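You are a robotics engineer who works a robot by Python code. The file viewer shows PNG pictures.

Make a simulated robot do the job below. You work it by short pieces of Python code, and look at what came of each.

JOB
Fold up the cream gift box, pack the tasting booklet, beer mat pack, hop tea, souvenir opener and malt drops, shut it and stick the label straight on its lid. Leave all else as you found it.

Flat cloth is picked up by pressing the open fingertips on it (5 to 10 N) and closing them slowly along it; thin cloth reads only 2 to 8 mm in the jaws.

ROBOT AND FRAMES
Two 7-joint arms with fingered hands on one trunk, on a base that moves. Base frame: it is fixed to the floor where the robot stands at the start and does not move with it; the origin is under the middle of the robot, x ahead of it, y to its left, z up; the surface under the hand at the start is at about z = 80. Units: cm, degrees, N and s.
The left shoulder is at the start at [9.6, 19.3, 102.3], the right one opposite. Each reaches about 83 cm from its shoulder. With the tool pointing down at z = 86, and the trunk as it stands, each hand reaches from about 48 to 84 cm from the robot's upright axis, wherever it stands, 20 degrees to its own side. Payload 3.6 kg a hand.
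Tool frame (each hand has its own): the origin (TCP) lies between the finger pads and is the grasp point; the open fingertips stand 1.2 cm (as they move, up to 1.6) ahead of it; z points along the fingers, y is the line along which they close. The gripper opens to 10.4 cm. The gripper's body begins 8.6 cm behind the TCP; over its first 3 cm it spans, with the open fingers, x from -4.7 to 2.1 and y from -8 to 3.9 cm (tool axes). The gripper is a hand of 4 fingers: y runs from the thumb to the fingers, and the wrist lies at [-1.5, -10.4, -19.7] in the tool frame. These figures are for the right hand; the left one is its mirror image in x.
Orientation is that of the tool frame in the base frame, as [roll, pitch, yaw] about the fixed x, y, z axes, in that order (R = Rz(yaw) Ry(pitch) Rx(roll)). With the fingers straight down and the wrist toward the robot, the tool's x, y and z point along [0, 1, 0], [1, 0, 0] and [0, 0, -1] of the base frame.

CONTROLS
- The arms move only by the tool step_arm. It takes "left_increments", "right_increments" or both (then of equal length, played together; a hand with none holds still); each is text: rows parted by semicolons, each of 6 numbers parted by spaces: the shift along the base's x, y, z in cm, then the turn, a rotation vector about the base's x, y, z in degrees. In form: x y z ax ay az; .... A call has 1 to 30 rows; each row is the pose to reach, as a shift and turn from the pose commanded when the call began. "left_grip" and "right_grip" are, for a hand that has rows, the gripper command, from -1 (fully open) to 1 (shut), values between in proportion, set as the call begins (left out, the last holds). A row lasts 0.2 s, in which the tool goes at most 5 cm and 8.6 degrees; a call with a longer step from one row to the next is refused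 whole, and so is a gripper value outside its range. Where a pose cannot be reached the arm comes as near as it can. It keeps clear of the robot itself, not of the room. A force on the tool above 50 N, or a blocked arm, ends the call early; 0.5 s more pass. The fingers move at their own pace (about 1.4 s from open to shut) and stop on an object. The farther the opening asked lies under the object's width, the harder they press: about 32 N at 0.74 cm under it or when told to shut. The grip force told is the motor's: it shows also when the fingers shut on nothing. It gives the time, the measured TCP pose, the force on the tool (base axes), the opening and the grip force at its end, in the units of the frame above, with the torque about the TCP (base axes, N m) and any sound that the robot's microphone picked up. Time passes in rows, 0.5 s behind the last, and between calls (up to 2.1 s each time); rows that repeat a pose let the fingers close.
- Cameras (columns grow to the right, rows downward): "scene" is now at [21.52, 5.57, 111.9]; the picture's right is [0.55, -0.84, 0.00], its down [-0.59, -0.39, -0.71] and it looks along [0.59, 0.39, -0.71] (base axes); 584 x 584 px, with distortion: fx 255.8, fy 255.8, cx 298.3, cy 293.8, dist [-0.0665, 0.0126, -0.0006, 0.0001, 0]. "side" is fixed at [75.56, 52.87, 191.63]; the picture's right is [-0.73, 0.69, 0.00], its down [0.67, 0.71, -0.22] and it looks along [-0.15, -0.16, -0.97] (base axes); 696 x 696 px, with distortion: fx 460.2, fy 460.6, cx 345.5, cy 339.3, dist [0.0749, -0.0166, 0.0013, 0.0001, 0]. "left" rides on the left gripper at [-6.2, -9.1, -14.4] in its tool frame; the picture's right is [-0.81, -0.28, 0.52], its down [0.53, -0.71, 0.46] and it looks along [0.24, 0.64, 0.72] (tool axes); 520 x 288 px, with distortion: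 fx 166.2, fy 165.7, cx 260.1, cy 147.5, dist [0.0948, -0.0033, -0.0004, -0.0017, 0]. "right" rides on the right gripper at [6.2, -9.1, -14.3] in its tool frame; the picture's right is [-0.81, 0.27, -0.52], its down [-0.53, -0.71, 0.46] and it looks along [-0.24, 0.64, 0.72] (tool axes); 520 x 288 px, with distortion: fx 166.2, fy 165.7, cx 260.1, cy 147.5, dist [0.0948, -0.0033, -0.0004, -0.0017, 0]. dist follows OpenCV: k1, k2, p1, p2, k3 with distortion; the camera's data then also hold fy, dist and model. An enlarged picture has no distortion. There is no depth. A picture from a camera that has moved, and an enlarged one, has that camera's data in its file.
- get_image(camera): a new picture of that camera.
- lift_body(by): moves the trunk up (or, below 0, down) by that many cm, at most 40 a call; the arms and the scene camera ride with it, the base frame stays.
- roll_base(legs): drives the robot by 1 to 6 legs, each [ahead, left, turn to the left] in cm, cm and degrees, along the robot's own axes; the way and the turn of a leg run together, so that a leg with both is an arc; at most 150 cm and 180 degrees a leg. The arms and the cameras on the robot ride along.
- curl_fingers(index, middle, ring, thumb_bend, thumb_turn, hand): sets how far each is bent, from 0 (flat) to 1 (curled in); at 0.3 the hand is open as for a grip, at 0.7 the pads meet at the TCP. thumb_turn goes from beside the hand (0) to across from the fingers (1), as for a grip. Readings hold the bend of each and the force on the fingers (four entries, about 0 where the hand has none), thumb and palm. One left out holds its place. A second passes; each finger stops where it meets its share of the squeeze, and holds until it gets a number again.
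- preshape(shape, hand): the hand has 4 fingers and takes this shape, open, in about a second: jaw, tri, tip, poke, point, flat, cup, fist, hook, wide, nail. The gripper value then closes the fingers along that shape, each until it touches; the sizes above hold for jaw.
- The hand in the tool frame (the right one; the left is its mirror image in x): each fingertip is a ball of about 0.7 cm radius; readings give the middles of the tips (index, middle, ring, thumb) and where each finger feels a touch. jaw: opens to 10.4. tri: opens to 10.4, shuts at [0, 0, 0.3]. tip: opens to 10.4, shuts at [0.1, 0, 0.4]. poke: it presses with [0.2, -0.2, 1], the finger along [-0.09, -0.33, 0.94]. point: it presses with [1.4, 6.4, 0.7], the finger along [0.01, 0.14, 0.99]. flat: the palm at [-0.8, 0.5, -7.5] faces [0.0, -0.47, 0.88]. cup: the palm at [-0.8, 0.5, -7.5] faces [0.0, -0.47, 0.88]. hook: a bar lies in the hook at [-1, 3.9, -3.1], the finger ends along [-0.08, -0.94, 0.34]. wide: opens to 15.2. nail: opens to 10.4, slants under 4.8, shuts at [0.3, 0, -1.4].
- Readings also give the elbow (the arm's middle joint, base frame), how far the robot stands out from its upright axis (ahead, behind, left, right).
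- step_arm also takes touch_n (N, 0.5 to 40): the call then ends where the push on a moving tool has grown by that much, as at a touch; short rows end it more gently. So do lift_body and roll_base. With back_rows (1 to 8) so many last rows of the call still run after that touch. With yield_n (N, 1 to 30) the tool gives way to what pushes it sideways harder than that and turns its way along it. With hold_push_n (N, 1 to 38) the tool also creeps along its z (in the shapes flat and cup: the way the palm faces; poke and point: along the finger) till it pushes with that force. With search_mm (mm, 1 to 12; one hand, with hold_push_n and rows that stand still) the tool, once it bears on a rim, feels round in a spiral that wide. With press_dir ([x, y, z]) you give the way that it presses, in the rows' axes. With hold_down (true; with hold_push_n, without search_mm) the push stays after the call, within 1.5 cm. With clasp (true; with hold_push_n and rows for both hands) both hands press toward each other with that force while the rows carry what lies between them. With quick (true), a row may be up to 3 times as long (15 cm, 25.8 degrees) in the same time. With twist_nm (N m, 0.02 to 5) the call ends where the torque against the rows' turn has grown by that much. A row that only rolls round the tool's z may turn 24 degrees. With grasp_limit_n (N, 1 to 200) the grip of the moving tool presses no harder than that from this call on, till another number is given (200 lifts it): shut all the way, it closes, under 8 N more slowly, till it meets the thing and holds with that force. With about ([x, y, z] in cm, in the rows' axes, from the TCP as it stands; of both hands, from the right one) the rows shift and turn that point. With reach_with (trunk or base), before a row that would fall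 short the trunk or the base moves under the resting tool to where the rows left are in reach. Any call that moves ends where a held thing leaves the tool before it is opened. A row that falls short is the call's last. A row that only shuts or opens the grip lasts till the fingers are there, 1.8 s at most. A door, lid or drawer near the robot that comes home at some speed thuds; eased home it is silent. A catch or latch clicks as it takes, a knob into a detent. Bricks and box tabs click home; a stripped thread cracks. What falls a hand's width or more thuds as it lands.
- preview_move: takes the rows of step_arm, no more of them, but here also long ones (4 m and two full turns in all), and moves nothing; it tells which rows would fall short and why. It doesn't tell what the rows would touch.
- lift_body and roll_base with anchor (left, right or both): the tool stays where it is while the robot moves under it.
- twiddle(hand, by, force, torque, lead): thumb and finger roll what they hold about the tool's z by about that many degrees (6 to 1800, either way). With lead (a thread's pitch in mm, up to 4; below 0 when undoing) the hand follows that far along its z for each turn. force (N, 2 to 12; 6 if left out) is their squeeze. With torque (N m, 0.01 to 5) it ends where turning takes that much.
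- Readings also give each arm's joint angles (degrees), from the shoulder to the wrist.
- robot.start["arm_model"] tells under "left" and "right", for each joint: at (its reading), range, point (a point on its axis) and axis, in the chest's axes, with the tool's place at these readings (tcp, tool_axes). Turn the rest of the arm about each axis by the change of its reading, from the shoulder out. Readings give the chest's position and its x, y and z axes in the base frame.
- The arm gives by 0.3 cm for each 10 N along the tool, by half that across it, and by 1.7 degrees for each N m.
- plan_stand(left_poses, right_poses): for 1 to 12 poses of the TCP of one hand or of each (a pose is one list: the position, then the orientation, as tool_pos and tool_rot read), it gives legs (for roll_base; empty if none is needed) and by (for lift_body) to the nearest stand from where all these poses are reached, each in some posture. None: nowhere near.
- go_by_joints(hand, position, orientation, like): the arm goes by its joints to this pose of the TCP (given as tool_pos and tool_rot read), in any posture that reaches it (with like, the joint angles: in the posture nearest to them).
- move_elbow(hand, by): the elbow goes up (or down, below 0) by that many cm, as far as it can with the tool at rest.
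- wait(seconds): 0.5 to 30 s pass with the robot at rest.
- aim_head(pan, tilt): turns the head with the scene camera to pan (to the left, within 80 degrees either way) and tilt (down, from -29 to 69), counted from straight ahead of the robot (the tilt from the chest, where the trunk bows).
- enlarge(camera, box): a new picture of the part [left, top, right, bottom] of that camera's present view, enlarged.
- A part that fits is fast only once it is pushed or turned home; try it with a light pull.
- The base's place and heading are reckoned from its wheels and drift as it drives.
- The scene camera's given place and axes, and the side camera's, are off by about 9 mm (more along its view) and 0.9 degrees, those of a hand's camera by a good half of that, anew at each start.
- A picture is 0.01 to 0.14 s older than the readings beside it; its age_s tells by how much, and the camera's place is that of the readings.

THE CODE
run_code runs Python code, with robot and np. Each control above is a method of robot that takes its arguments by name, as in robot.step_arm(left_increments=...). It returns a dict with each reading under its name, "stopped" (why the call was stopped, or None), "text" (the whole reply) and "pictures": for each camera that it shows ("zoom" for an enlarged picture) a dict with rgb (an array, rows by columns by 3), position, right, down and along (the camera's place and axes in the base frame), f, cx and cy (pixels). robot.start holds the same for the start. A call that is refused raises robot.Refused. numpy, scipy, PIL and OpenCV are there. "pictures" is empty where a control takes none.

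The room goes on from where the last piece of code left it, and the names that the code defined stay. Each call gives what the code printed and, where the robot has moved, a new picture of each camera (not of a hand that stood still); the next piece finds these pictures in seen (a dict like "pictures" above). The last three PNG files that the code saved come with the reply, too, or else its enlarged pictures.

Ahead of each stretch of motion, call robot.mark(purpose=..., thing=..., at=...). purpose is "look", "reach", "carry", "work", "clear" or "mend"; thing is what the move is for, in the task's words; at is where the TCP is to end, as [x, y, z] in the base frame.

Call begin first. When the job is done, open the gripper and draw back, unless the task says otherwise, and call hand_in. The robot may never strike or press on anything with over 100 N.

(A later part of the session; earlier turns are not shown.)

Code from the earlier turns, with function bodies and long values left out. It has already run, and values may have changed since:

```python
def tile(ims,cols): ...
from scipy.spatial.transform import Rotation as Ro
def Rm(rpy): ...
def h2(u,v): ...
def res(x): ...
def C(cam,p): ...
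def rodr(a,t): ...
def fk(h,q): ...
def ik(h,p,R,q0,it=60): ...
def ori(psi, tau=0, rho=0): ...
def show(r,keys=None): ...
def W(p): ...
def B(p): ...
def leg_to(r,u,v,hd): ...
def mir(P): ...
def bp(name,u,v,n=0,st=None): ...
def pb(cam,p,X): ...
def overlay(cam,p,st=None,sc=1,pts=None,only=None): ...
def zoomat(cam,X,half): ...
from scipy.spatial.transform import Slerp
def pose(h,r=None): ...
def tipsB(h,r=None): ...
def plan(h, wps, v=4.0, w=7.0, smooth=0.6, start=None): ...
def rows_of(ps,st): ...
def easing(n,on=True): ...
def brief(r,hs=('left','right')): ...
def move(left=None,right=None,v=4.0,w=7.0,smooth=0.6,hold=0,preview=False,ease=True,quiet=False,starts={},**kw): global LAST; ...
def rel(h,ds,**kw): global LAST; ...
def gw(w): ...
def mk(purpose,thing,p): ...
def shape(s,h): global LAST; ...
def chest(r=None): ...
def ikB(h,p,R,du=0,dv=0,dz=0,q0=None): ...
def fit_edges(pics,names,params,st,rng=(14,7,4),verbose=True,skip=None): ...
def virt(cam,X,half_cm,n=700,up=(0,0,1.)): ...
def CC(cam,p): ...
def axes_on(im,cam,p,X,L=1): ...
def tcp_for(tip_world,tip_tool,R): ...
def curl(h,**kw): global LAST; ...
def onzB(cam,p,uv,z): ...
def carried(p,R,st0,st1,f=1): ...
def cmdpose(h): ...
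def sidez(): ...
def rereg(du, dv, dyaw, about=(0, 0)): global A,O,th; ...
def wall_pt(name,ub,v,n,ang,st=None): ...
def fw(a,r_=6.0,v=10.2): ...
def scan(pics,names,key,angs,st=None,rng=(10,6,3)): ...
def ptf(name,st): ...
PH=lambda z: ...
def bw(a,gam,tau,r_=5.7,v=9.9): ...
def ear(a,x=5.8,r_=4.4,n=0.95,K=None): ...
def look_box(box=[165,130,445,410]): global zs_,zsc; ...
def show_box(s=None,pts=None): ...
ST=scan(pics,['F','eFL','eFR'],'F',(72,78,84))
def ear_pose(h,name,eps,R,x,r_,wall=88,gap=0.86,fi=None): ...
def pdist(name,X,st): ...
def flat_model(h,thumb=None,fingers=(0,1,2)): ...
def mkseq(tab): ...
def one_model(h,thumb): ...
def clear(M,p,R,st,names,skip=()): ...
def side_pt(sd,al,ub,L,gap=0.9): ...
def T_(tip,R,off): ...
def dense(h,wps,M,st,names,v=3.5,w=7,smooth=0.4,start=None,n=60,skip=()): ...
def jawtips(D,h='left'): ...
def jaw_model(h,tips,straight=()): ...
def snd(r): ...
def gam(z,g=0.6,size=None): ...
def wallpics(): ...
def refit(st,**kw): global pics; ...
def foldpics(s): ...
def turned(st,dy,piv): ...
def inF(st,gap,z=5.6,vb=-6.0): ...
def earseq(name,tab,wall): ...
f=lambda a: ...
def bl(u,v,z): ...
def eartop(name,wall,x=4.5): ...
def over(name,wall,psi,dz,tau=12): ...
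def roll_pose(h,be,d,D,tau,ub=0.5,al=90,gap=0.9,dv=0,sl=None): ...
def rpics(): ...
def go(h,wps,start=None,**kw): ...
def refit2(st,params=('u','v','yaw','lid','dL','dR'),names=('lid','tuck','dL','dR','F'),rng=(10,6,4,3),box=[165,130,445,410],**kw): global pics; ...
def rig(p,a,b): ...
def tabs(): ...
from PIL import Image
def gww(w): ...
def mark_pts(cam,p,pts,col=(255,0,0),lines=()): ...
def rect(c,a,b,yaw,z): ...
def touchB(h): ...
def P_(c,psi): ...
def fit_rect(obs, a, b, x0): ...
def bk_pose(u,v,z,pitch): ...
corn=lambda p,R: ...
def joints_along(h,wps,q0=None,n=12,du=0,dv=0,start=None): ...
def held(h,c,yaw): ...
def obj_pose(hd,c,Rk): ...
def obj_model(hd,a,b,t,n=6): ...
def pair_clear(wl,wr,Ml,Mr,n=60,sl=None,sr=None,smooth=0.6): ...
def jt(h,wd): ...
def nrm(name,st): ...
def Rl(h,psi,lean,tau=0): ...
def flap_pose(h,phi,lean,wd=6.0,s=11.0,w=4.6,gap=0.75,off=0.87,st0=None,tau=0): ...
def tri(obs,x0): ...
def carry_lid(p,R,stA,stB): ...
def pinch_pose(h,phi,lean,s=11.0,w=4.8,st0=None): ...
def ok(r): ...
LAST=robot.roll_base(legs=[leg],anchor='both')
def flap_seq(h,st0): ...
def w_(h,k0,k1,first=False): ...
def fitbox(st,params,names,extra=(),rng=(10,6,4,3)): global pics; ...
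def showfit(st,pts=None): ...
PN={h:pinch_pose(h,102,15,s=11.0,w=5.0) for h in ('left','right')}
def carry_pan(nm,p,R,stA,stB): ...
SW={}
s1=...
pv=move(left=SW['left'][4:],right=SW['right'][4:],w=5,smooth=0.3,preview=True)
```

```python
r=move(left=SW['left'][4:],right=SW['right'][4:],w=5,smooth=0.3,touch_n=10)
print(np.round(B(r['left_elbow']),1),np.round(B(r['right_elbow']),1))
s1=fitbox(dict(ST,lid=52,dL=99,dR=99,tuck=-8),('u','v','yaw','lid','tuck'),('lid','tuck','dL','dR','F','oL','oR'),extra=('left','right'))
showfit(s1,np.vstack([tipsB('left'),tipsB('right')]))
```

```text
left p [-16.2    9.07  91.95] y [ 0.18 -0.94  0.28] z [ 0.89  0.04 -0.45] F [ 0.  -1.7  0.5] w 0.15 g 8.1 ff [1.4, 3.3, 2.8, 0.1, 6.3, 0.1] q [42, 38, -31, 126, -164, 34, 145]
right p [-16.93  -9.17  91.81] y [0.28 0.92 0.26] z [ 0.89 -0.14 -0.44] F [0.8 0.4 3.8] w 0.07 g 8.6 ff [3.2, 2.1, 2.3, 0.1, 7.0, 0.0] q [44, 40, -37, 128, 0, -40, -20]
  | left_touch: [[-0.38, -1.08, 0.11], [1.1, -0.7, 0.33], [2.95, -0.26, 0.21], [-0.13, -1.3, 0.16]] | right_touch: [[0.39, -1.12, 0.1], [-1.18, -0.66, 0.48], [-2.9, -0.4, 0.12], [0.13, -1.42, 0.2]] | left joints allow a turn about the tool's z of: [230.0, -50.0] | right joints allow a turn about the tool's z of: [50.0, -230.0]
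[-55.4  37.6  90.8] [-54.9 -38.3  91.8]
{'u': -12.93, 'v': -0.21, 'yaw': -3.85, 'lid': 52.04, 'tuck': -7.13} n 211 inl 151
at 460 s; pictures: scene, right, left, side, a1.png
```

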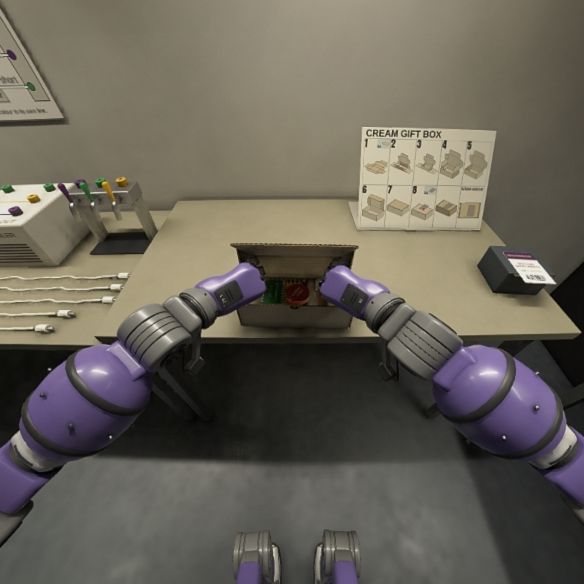

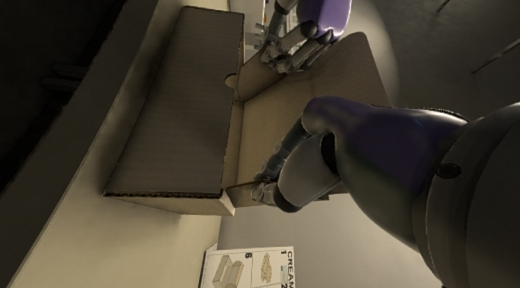

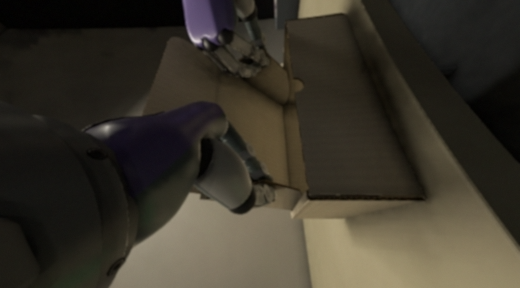

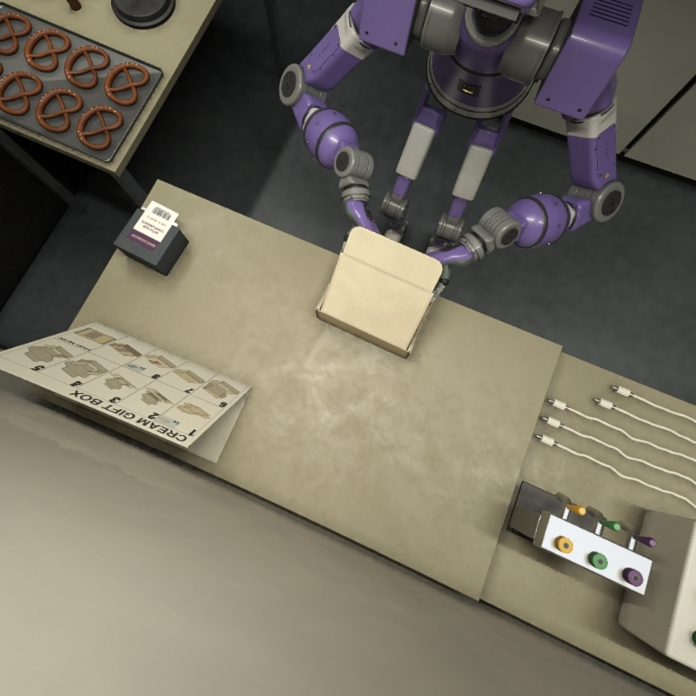

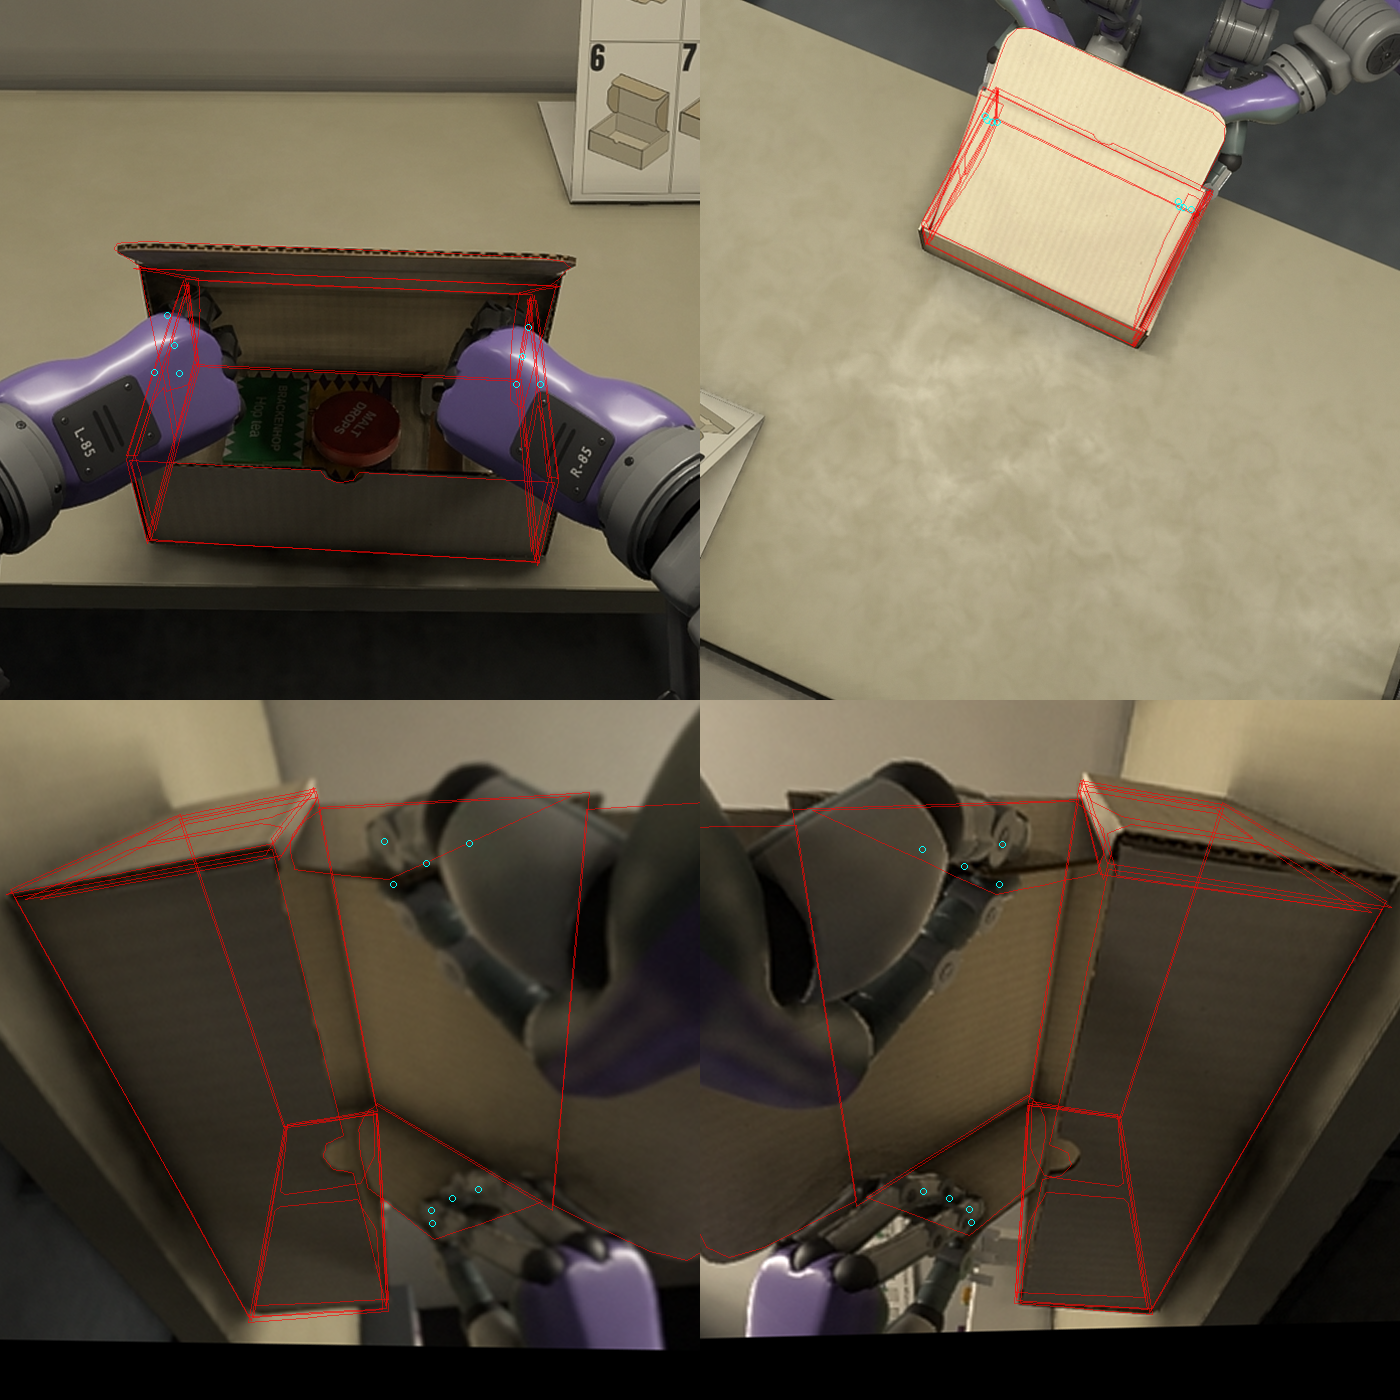

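```python
ST.update(u=-13.0,v=-0.22,yaw=-3.6,lid=52,dL=92,dR=92,tuck=0)
def back_pose(pitch,yawh=0,s=12.2,v=2.7,wd=10.0,roll=0,st=None):
    st=st or ST;T=jt('left',wd);T[:,2]-=0.15
    R=Rm([0,0,st['yaw']+yawh])@Rm([0,-(90+pitch),0])@ori(-90+roll)
    return bp('lid',15.75+s,v,0.78,st)-R@T[2],R,T
nm2=['lid','tuck','dL','F','sL','oL','table']
for pitch,yh,roll in ((0,0,0),(10,0,0),(10,-12,0),(10,12,0),(10,0,15),(10,0,-15)):
    p,R,T=back_pose(pitch,yh,roll=roll);M=jaw_model('left',T)
    lim=[ph for ph in range(0,110,3) if float(clear(M,p,R,dict(ST,tuck=ph),['tuck'])['tuck'].split()[0])>0][-1]
    print(pitch,yh,roll,np.round(p,1),clear(M,p,R,ST,nm2),'tuck free to',lim)
    pv=move(left=[(p,R)],preview=True)
    q,e,mg,pts=ikB('left',p,R,q0=LAST['left_joint angles']);print('    ',np.round(q),round(e,2),round(mg))
```

```text
0 0 0 [-13.8   8.4  92.8] {'lid': '-0.1 t2', 'tuck': '1.7 c2', 'dL': '1.3 thumb', 'F': '2.0 palm', 'sL': '2.7 thumb', 'oL': '2.7 thumb', 'table': '5.4 cam'} tuck free to 42
6 rows: every row is in reach
left fingertips at the last pose, as now bent (base frame): [[42.0, 43.2, 92.2], [42.3, 43.0, 93.7], [42.2, 42.6, 95.5], [41.7, 44.6, 92.6]]
     [  34.   25.  -18.  115. -119.   24.   58.] 0.0 29
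10 0 0 [-13.3   8.3  92.8] {'lid': '-0.1 t2', 'tuck': '1.9 c2', 'dL': '1.2 thumb', 'F': '0.7 palm', 'sL': '1.5 thumb', 'oL': '1.4 thumb', 'table': '2.5 cam'} tuck free to 57
7 rows: every row is in reach
left fingertips at the last pose, as now bent (base frame): [[42.5, 43.4, 92.3], [42.6, 43.1, 93.8], [42.2, 42.6, 95.5], [42.2, 44.7, 92.7]]
     [  47.   43.  -45.  109. -106.   -9.   52.] 0.0 35
10 -12 0 [-12.1   8.   92.8] {'lid': '-0.1 t2', 'tuck': '2.0 c2', 'dL': '0.6 palm', 'F': '0.4 palm', 'sL': '0.4 palm', 'oL': '0.3 palm', 'table': '1.6 cam'} tuck free to 60
8 rows: every row is in reach
left fingertips at the last pose, as now bent (base frame): [[43.9, 43.5, 92.3], [43.8, 43.3, 93.8], [43.4, 42.8, 95.5], [43.8, 45.0, 92.7]]
     [  85.   53.  -91.  101. -116.  -31.   83.] 0.0 43
10 12 0 [-14.6   8.4  92.8] {'lid': '-0.1 t2', 'tuck': '1.9 c2', 'dL': '1.2 thumb', 'F': '0.8 palm', 'sL': '2.0 thumb', 'oL': '1.9 thumb', 'table': '4.6 cam'} tuck free to 54
7 rows: every row is in reach
left fingertips at the last pose, as now bent (base frame): [[41.3, 42.9, 92.3], [41.4, 42.7, 93.8], [41.2, 42.1, 95.5], [40.6, 44.2, 92.7]]
     [  24.    5.  -11.  115. -119.   19.   32.] 0.0 28
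10 0 15 [-13.1   7.4  91.4] {'lid': '-0.1 t2', 'tuck': '2.0 c2', 'dL': '0.4 thumb', 'F': '-0.8 thumb', 'sL': '-1.2 thumb', 'oL': '-1.1 thumb', 'table': '-0.1 cam'} tuck free to 66
7 rows: every row is in reach
left fingertips at the last pose, as now bent (base frame): [[43.2, 42.5, 90.8], [43.1, 42.6, 92.3], [42.5, 42.5, 94.1], [42.8, 43.9, 90.8]]
     [  60.   45.  -67.  101. -112.  -33.   74.] 0.0 43
10 0 -15 [-13.6   8.9  94.4] {'lid': '-0.1 t2', 'tuck': '1.9 c2', 'dL': '1.9 thumb', 'F': '1.8 palm', 'sL': '2.9 palm', 'oL': '3.0 palm', 'table': '6.4 cam'} tuck free to 42
9 rows: every row is in reach
left fingertips at the last pose, as now bent (base frame): [[42.0, 43.9, 94.0], [42.2, 43.2, 95.4], [42.1, 42.3, 97.0], [41.7, 45.1, 94.8]]
     [  33.   20.  -14.  117. -123.   29.   41.] 0.0 27
at 460 s; pictures: scene, side
```

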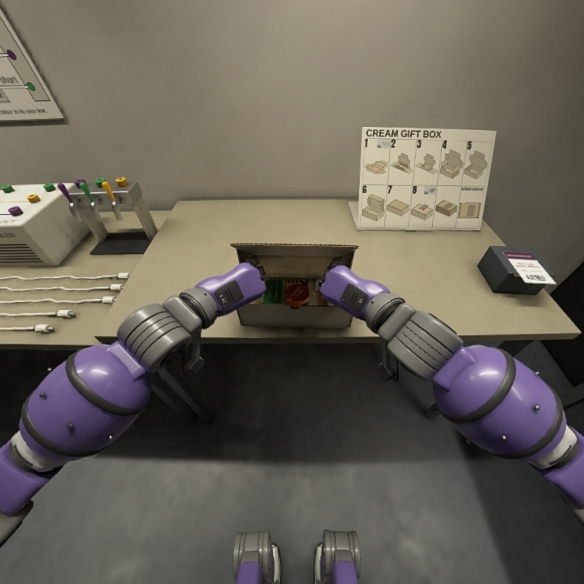

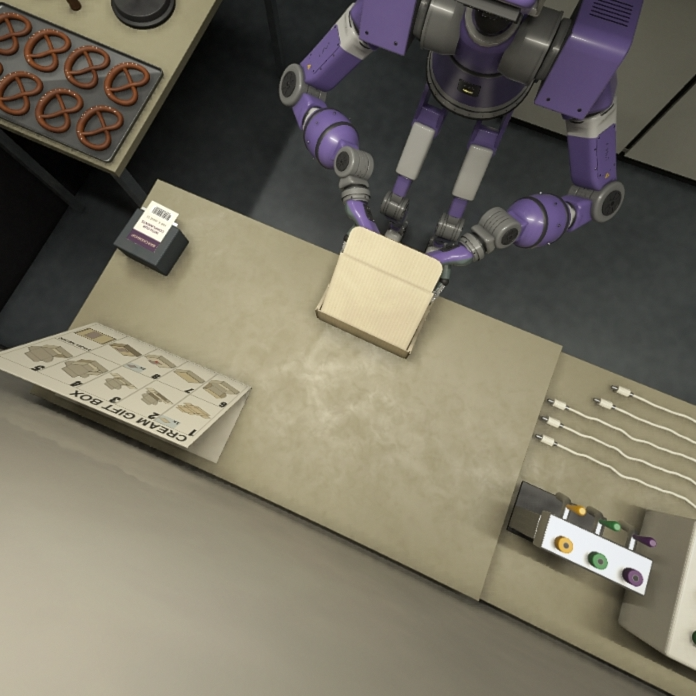

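```python
mk('clear','dust flaps of the lid',pose('right')[0])
(pl_,Rl_),(pr_,Rr_)=pose('left'),pose('right')
r=move(left=[(pl_,Rl_,1)],right=[(pr_,Rr_,1)],left_grip=gww(5.5),right_grip=gw(5.5),hold=2,ease=False)
s1=fitbox(dict(ST,lid=46,dL=91,dR=91,tuck=-5),('u','v','yaw','lid','tuck'),('lid','tuck','dL','dR','F','oL','oR'),extra=('left','right'),rng=(16,10,6,4,3))
showfit(s1,np.vstack([tipsB('left'),tipsB('right')]))
```

```text
left p [-16.19   8.92  91.9 ] y [ 0.19 -0.94  0.29] z [ 0.89  0.04 -0.44] F [ 0.1 -0.7  0.6] w 5.53 g 0.1 ff [0.1, 0.0, 0.0, 0.0, 0.0, 0.0] q [42, 38, -31, 126, -164, 34, 145]
right p [-16.85  -9.15  91.7 ] y [0.28 0.92 0.27] z [ 0.89 -0.14 -0.44] F [-0.1  0.7 -1.1] w 5.52 g 0.0 ff [0.0, 0.0, 0.0, 0.0, 0.0, 0.0] q [44, 40, -37, 128, 0, -39, -20]
  | left_mean force: [0.02, -0.18, -0.11] | right_mean force: [0.09, -0.05, 0.64] | left joints allow a turn about the tool's z of: [230.0, -50.0] | right joints allow a turn about the tool's z of: [50.0, -230.0]
{'u': -12.65, 'v': 0.05, 'yaw': -2.81, 'lid': 48.39, 'tuck': -20.81} n 157 inl 104
at 463 s; pictures: scene, right, left, side, a1.png
```

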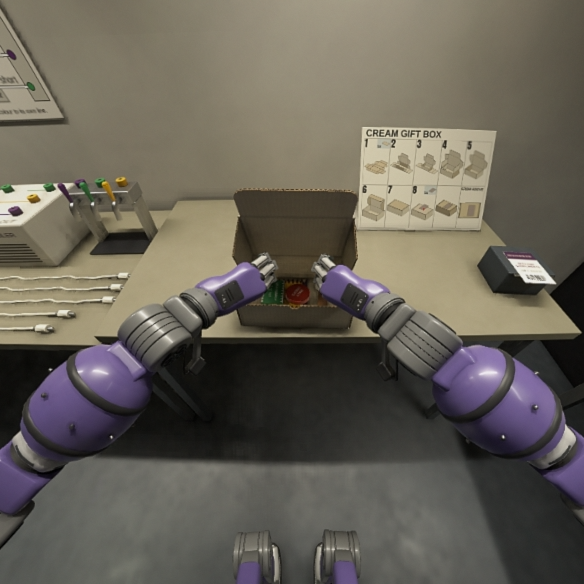

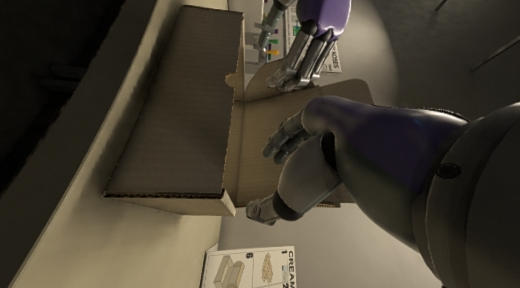

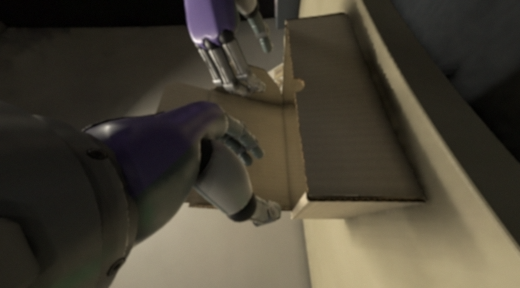

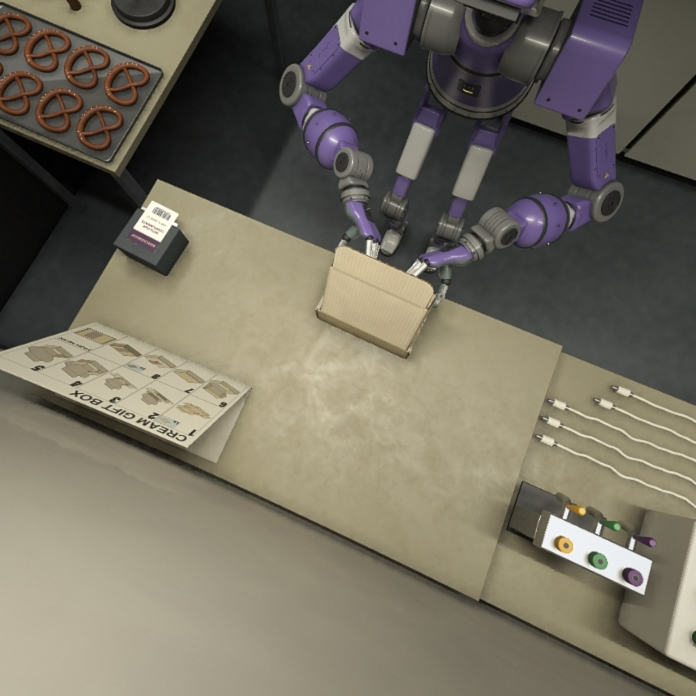

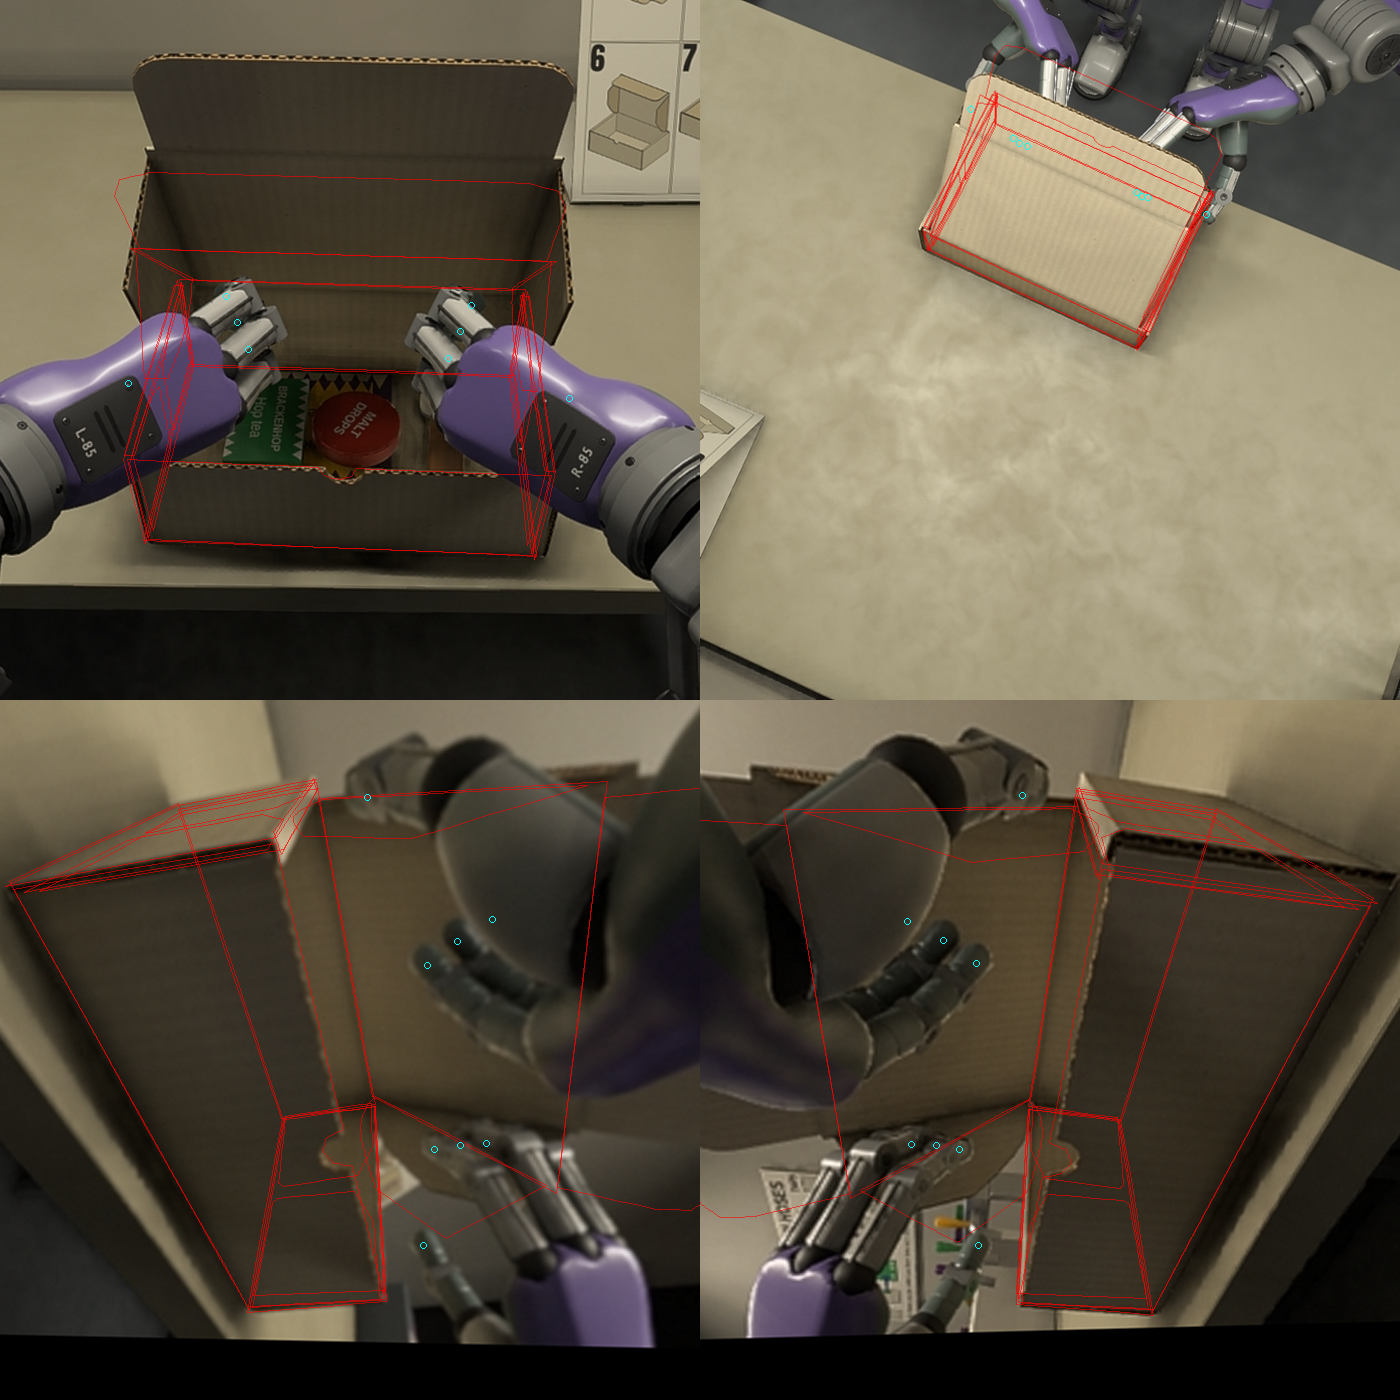

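```python
s1=fitbox(dict(ST,u=-13.05,v=-0.25,yaw=-3.2,lid=26,dL=80,dR=80,tuck=-6),('u','v','yaw','lid','tuck','dL','dR'),('lid','tuck','dL','dR','F','oL','oR'),extra=('left','right'),rng=(12,8,5,3))
showfit(s1,np.vstack([tipsB('left'),tipsB('right')]))
ims=[]
for c,v_ in (('left',11),('right',-11),('left',-11),('right',11)):
    a=virt(c,bl(6,v_,89),5,up=(0,0,1.));ims.append(Image.fromarray(gam(a['rgb']) if not isinstance(gam(a['rgb']),Image.Image) else np.array(gam(a['rgb']))))
tile(ims,2).save('a2.png')
```

```text
{'u': -12.68, 'v': -0.22, 'yaw': -1.74, 'lid': 28.48, 'tuck': -4.18, 'dL': 78.92, 'dR': 79.55} n 283 inl 188
Traceback (most recent call last):
  File "code192", line 5, in <module>
    a=virt(c,bl(6,v_,89),5,up=(0,0,1.));ims.append(Image.fromarray(gam(a['rgb']) if not isinstance(gam(a['rgb']),Image.Image) else np.array(gam(a['rgb']))))
                                                                                                   ~~~^^^^^^^^^^
  File "code87", line 4, in gam
    im=Image.fromarray(np.clip((z['rgb']/255.)**g*255,0,255).astype(np.uint8))
                                ~^^^^^^^
IndexError: only integers, slices (`:`), ellipsis (`...`), numpy.newaxis (`None`) and integer or boolean arrays are valid indices
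at 463 s; pictures: a1.png
```

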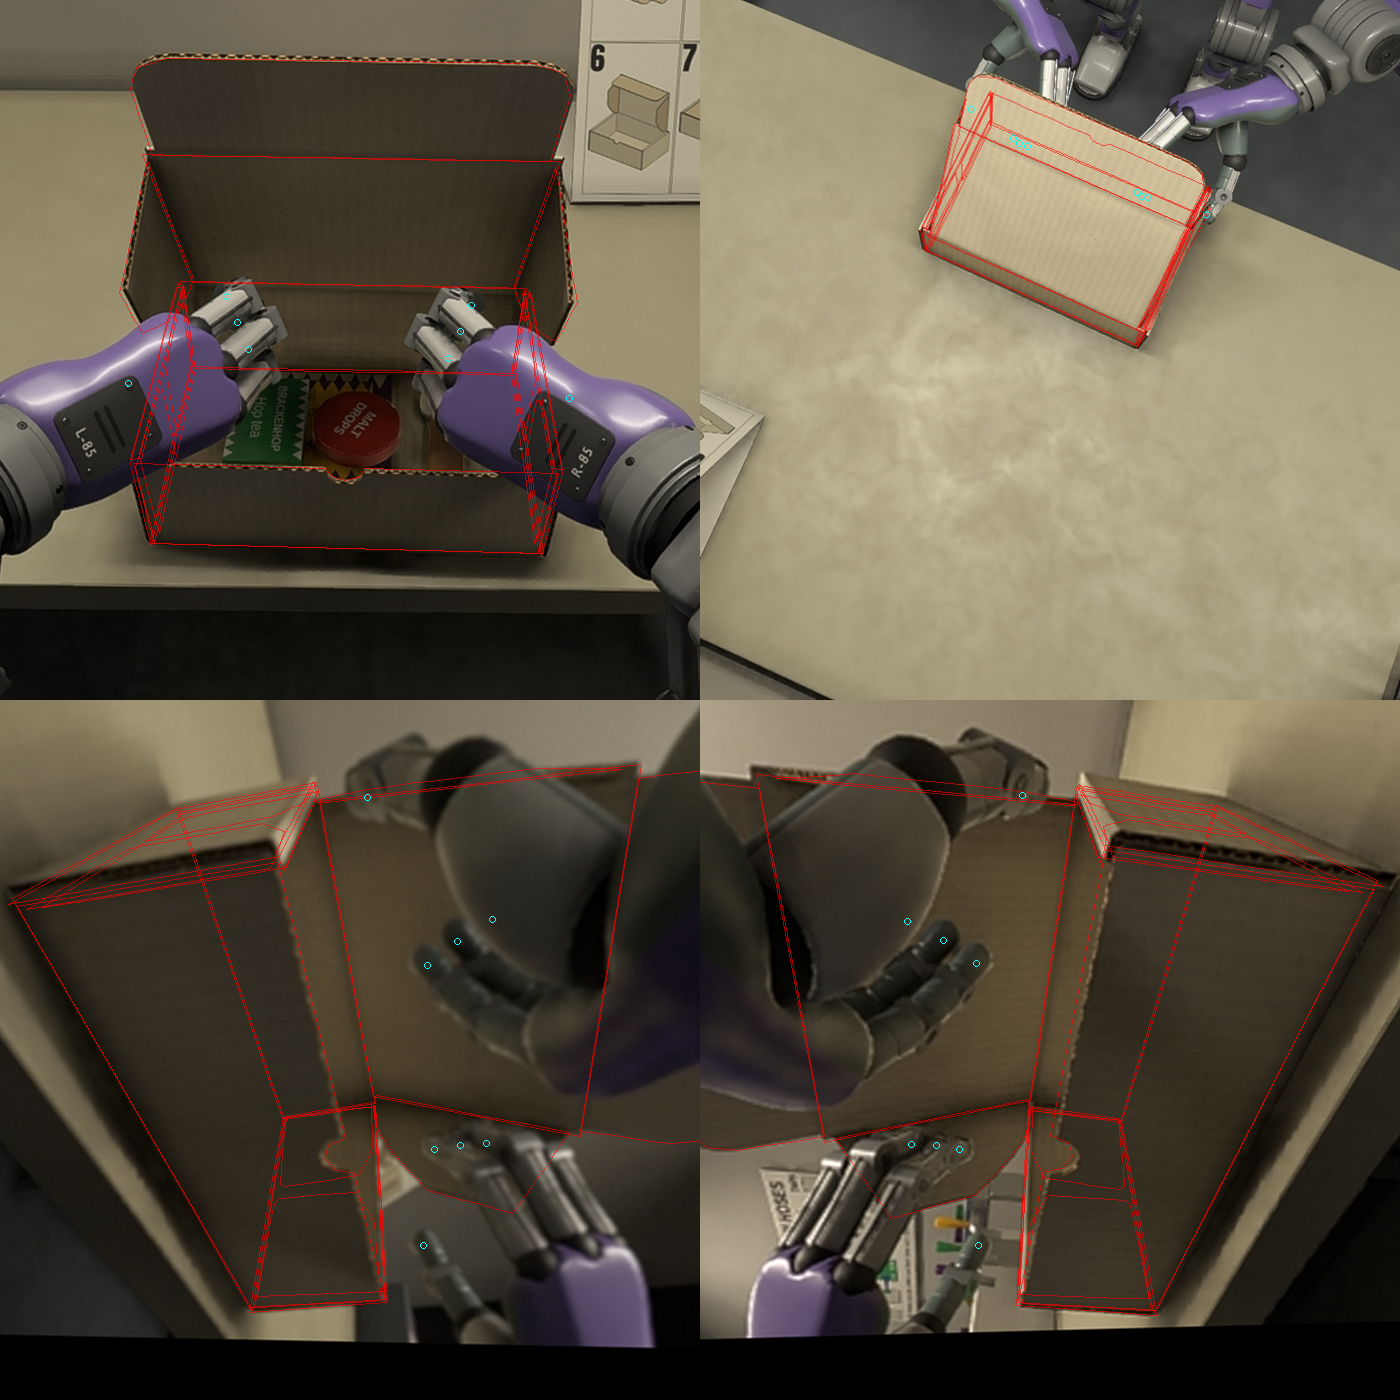

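```python
ST.update(u=-13.0,v=-0.25,yaw=-3.0,lid=27.5,dL=80,dR=80,tuck=-4)
SB=dict(ST,lid=33,dL=84,dR=84)
for pitch,yh,roll in ((-10,0,0),(0,0,0),(0,-8,0),(8,0,0),(0,0,10)):
    p,R,T=back_pose(pitch,yh,roll=roll,st=SB,s=12.5);M=jaw_model('left',T)
    lim=[ph for ph in range(0,120,3) if float(clear(M,p,R,dict(SB,tuck=ph),['tuck'])['tuck'].split()[0])>0][-1]
    print(pitch,yh,roll,np.round(p,1),clear(M,p,R,SB,nm2),'tuck free to',lim)
    pv=move(left=[(p,R)],preview=True)
def tuck_pose(phi,st,L,tau,psi=12,v=1.2,off=0.87,wd=5.5):
    s=dict(st,tuck=phi);R=Rm([0,0,st['yaw']])@ori(psi,tau);T=jt('right',wd)
    return bp('tuck',31.15+L,v,-off,s)-R@T[3],R,s
Mr=jaw_model('right',jt('right',5.5))
for phi,L,tau in ((-4,5.3,-5),(20,5.3,0),(45,5.2,8),(70,5.0,16),(90,4.8,24),(107,4.6,32)):
    p,R,s=tuck_pose(phi,SB,L,tau);q,e,mg,pts=ikB('right',p,R,q0=np.array([68,42,-28,103,53,-78,11.]))
    print(phi,np.round(p,1),clear(Mr,p,R,s,['lid','tuck']),np.round(q).astype(int).tolist(),round(e,2),round(mg))
```

```text
-10 0 0 [-11.6   8.2  95.8] {'lid': '-0.1 t2', 'tuck': '1.7 c2', 'dL': '0.4 thumb', 'F': '6.5 palm', 'sL': '6.6 palm', 'oL': '6.6 cam', 'table': '10.0 cam'} tuck free to 54
5 rows: every row is in reach
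left fingertips at the last pose, as now bent (base frame): [[45.6, 40.4, 95.1], [45.9, 40.5, 96.8], [45.9, 40.5, 98.5], [43.1, 47.0, 95.7]]
0 0 0 [-11.1   8.2  95.8] {'lid': '-0.1 t2', 'tuck': '1.9 c2', 'dL': '0.3 thumb', 'F': '5.0 palm', 'sL': '4.9 palm', 'oL': '4.9 cam', 'table': '7.2 cam'} tuck free to 63
6 rows: every row is in reach
left fingertips at the last pose, as now bent (base frame): [[46.2, 40.6, 95.2], [46.2, 40.6, 96.9], [45.9, 40.5, 98.6], [43.6, 47.2, 95.8]]
0 -8 0 [-10.3   8.1  95.8] {'lid': '-0.1 t2', 'tuck': '1.9 c2', 'dL': '0.5 thumb', 'F': '5.1 palm', 'sL': '4.9 palm', 'oL': '4.9 palm', 'table': '6.9 cam'} tuck free to 66
7 rows: every row is in reach
left fingertips at the last pose, as now bent (base frame): [[46.5, 40.6, 95.2], [46.5, 40.6, 96.9], [46.2, 40.6, 98.6], [44.9, 47.5, 95.8]]
8 0 0 [-10.7   8.2  95.8] {'lid': '-0.1 t2', 'tuck': '2.1 t2', 'dL': '0.3 thumb', 'F': '3.6 palm', 'sL': '3.5 palm', 'oL': '3.6 palm', 'table': '5.1 cam'} tuck free to 72
7 rows: every row is in reach
left fingertips at the last pose, as now bent (base frame): [[46.6, 40.8, 95.3], [46.4, 40.7, 97.0], [45.9, 40.5, 98.6], [43.9, 47.3, 95.8]]
0 0 10 [-11.1   7.6  94.8] {'lid': '-0.1 t2', 'tuck': '2.0 c2', 'dL': '-0.4 thumb', 'F': '3.4 palm', 'sL': '3.5 palm', 'oL': '3.4 palm', 'table': '4.8 cam'} tuck free to 69
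6 rows: every row is in reach
left fingertips at the last pose, as now bent (base frame): [[46.4, 40.0, 94.8], [46.3, 40.3, 96.5], [45.9, 40.5, 98.2], [43.8, 46.6, 94.2]]
-4 [-10.4   1.6 106.6] {'lid': '4.3 thumb', 'tuck': '-0.2 thumb'} [126, 17, -79, 81, 69, -86, 54] 0.0 29
20 [-12.4   1.7 105.8] {'lid': '4.2 t0', 'tuck': '-0.2 thumb'} [125, 21, -79, 92, 63, -85, 61] 0.0 30
45 [-13.7   1.7 104.5] {'lid': '2.7 t0', 'tuck': '-0.2 thumb'} [120, 24, -78, 104, 51, -86, 68] 0.0 29
70 [-14.1   1.7 102.7] {'lid': '1.5 t0', 'tuck': '-0.2 thumb'} [108, 25, -71, 112, 35, -90, 69] 0.0 25
90 [-13.9   1.6 101.6] {'lid': '1.1 t0', 'tuck': '-0.2 thumb'} [90, 21, -58, 117, 15, -92, 57] 0.0 23
107 [-13.3   1.6 100.8] {'lid': '1.3 t0', 'tuck': '-0.2 thumb'} [75, 15, -49, 119, -2, -86, 46] 0.0 25
at 463 s; pictures: scene, side
```

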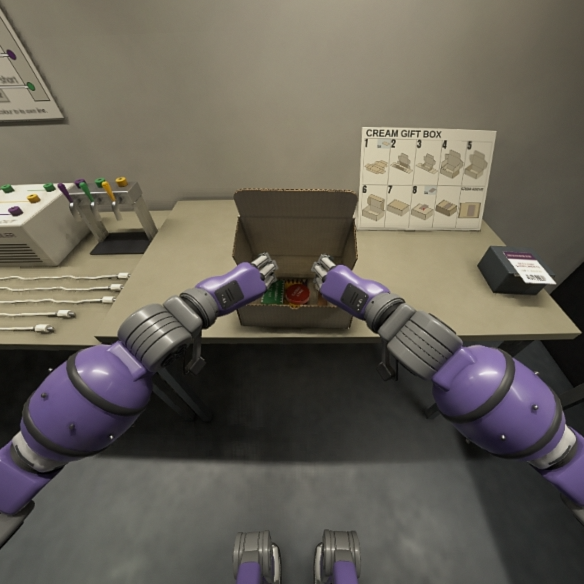

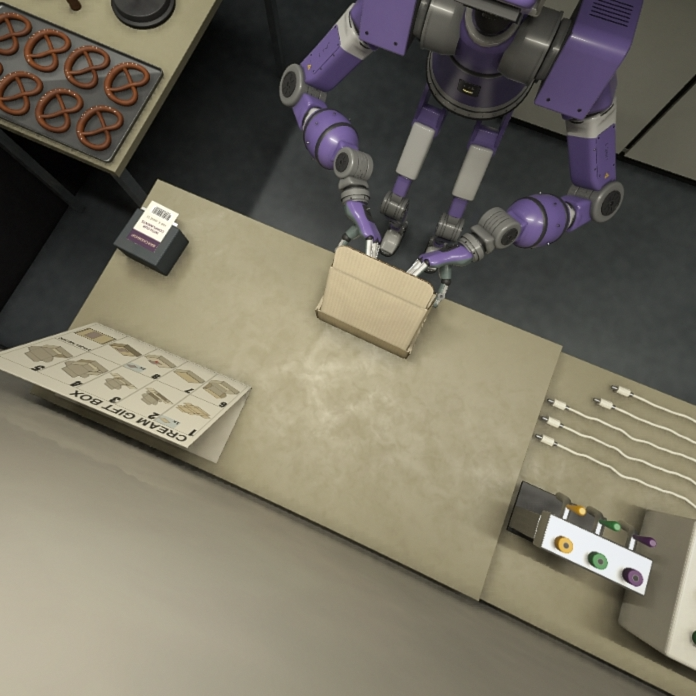

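```python
pbk,Rbk,T=back_pose(14,-6,st=SB,s=12.5,v=2.8,wd=10.8);Ml=jaw_model('left',T)
print(np.round(pbk,1),clear(Ml,pbk,Rbk,SB,nm2),[ph for ph in range(0,120,3) if float(clear(Ml,pbk,Rbk,dict(SB,tuck=ph),['tuck'])['tuck'].split()[0])>0][-1])
p,R=pose('left');sl_=Slerp([0,1],Ro.from_matrix([R,Rbk]))
wl=[(p+[-0.3,0,2.0],sl_(0.4).as_matrix(),1.0),(pbk+[-2.5,0,0],sl_(0.9).as_matrix(),1.0),(pbk,Rbk,1.0)]
dense('left',wl,Ml,ST,nm2)
p0,R0,_=tuck_pose(-4,ST,5.3,-3,off=2.2)
p,R=pose('right')
wr=[(p+[-4,-1,3],R,3),((-22,-16,99),Rm([0,0,-15])@Rm([0,20,0])@R),((-13,-19,107.5),ori(40,8)),(p0+[0.3,-9,1.2],ori(18,0)),(p0,R0,3)]
dense('right',wr,Mr,ST,['lid','tuck','dR','F','sR'],n=80);pair_clear(wl,wr,Ml,Mr);print(np.round(p0,1))
pv=move(left=wl,right=wr,preview=True)
```

```text
[-9.8  8.5 95.9] {'lid': '-0.1 t2', 'tuck': '2.1 t2', 'dL': '0.7 palm', 'F': '3.1 palm', 'sL': '2.7 palm', 'oL': '2.7 palm', 'table': '3.8 cam'} 81
{'lid': (1.0, 't1', 1.0), 'tuck': (2.7, 't2', 0.98), 'dL': (0.7, 'thumb', 0.85), 'F': (2.7, 'thumb', 0.0), 'sL': (2.3, 'thumb', 0.0), 'oL': (2.3, 'thumb', 0.0), 'table': (3.8, 'cam', 0.95)}
{'lid': (4.0, 't0', 0.48), 'tuck': (1.1, 'thumb', 1.0), 'dR': (2.3, 'thumb', 0.0), 'F': (2.7, 'thumb', 0.0), 'sR': (1.5, 'thumb', 0.0)}
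hands (np.float64(5.0), 'c1', 'c1', np.float64(0.0))
[ -7.3   1.4 108. ]
19 rows: every row is in reach
left fingertips at the last pose, as now bent (base frame): [[47.1, 41.3, 95.4], [46.7, 41.2, 97.0], [46.0, 41.0, 98.6], [45.0, 48.1, 95.9]]
right fingertips at the last pose, as now bent (base frame): [[53.2, 41.1, 107.6], [54.1, 39.7, 107.6], [55.2, 38.3, 107.9], [47.7, 36.9, 108.1]]
at 463 s; pictures: scene, side
```

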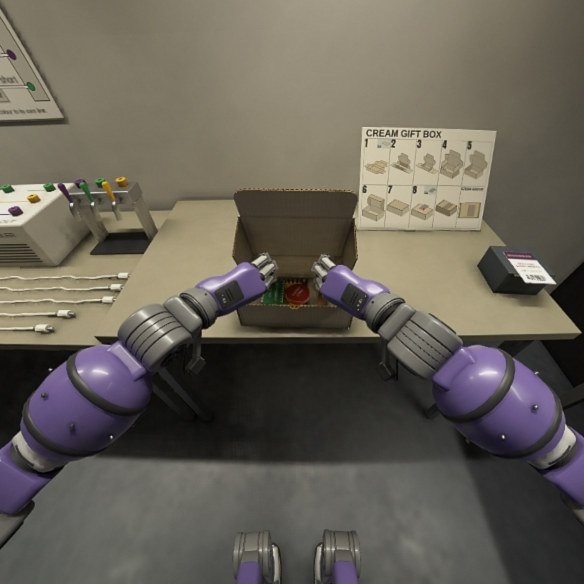

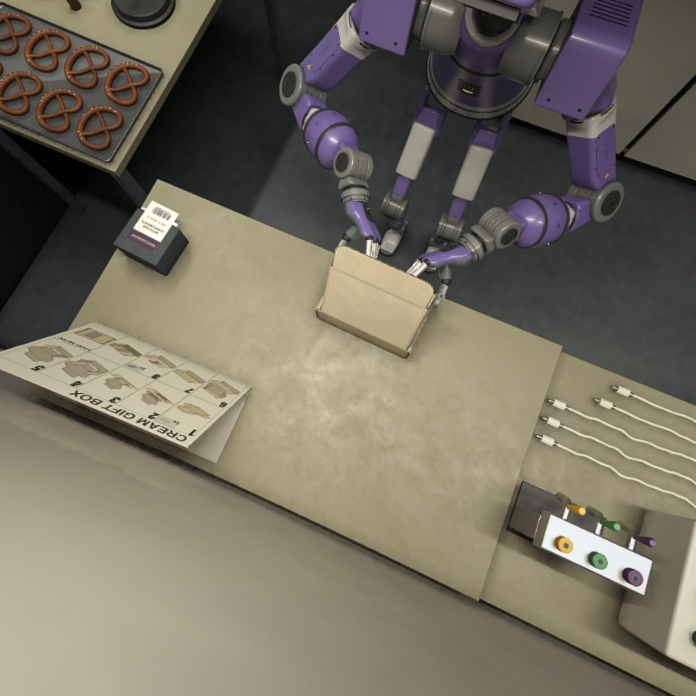

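```python
mk('reach','tuck flap of the lid',p0)
r=move(left=wl,right=wr,left_grip=gww(10.8))
print(r['left_fingertips'],r['right_fingertips'])
s1=fitbox(dict(ST),('u','v','yaw','lid','tuck','dL','dR'),('lid','tuck','dL','dR','F','oL','oR'),extra=('right',),rng=(10,6,4,3))
showfit(s1,np.vstack([tipsB('left'),tipsB('right')]))
Rq,tq=ptf('lid',s1);print(np.round((tipsB('left')-tq)@Rq-[15.75,0,0],2),np.round((tipsB('right')-tq)@Rq-[15.75,0,0],2))
```

```text
left p [-16.26   9.08  93.83] y [ 0.04 -0.98  0.22] z [ 0.98 -0.   -0.19] F [ 0.1 -0.1  0.1] w 10.64 g 0.1 ff [0.0, 0.0, 0.0, 0.0, 0.0, 0.1] q [37, 39, -29, 124, -165, 20, 130]
right p [-21.55 -13.31  97.03] y [0.46 0.86 0.22] z [ 0.75 -0.25 -0.61] F [0.2 0.9 0. ] w 5.52 g 0.0 ff [0.0, 0.0, 0.0, 0.0, 0.0, 0.0] q [49, 46, -30, 144, 15, -67, -13]
  | right hand out of reach, approached as far as the arm can: row 5 (row 5: joint 4 at its end (1 is at the shoulder); short by 1.8 cm and 6.0 degrees) | left joints allow a turn about the tool's z of: [200.0, -70.0] | right joints allow a turn about the tool's z of: [0.0, -260.0]
[[-0.55, 5.64, 0.39], [1.14, 6.1, 0.23], [2.91, 6.17, -0.05], [-0.06, -6.14, 0.0]] [[0.62, 3.41, 0.41], [-1.11, 3.42, 0.34], [-2.78, 3.49, 0.04], [0.06, -3.63, 0.31]]
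{'u': -13.0, 'v': -0.29, 'yaw': -2.56, 'lid': 29.2, 'tuck': -9.11, 'dL': 81.81, 'dR': 81.79} n 240 inl 180
[[10.6   3.62  7.26]
 [12.09  3.55  6.33]
 [13.65  3.87  5.51]
 [ 9.37 15.18  9.28]] [[ 14.52 -10.22   9.34]
 [ 15.4  -10.92   8.02]
 [ 16.45 -11.5    6.81]
 [ 14.8  -16.64  12.26]]
at 464 s; pictures: scene, right, left, side, a1.png
```

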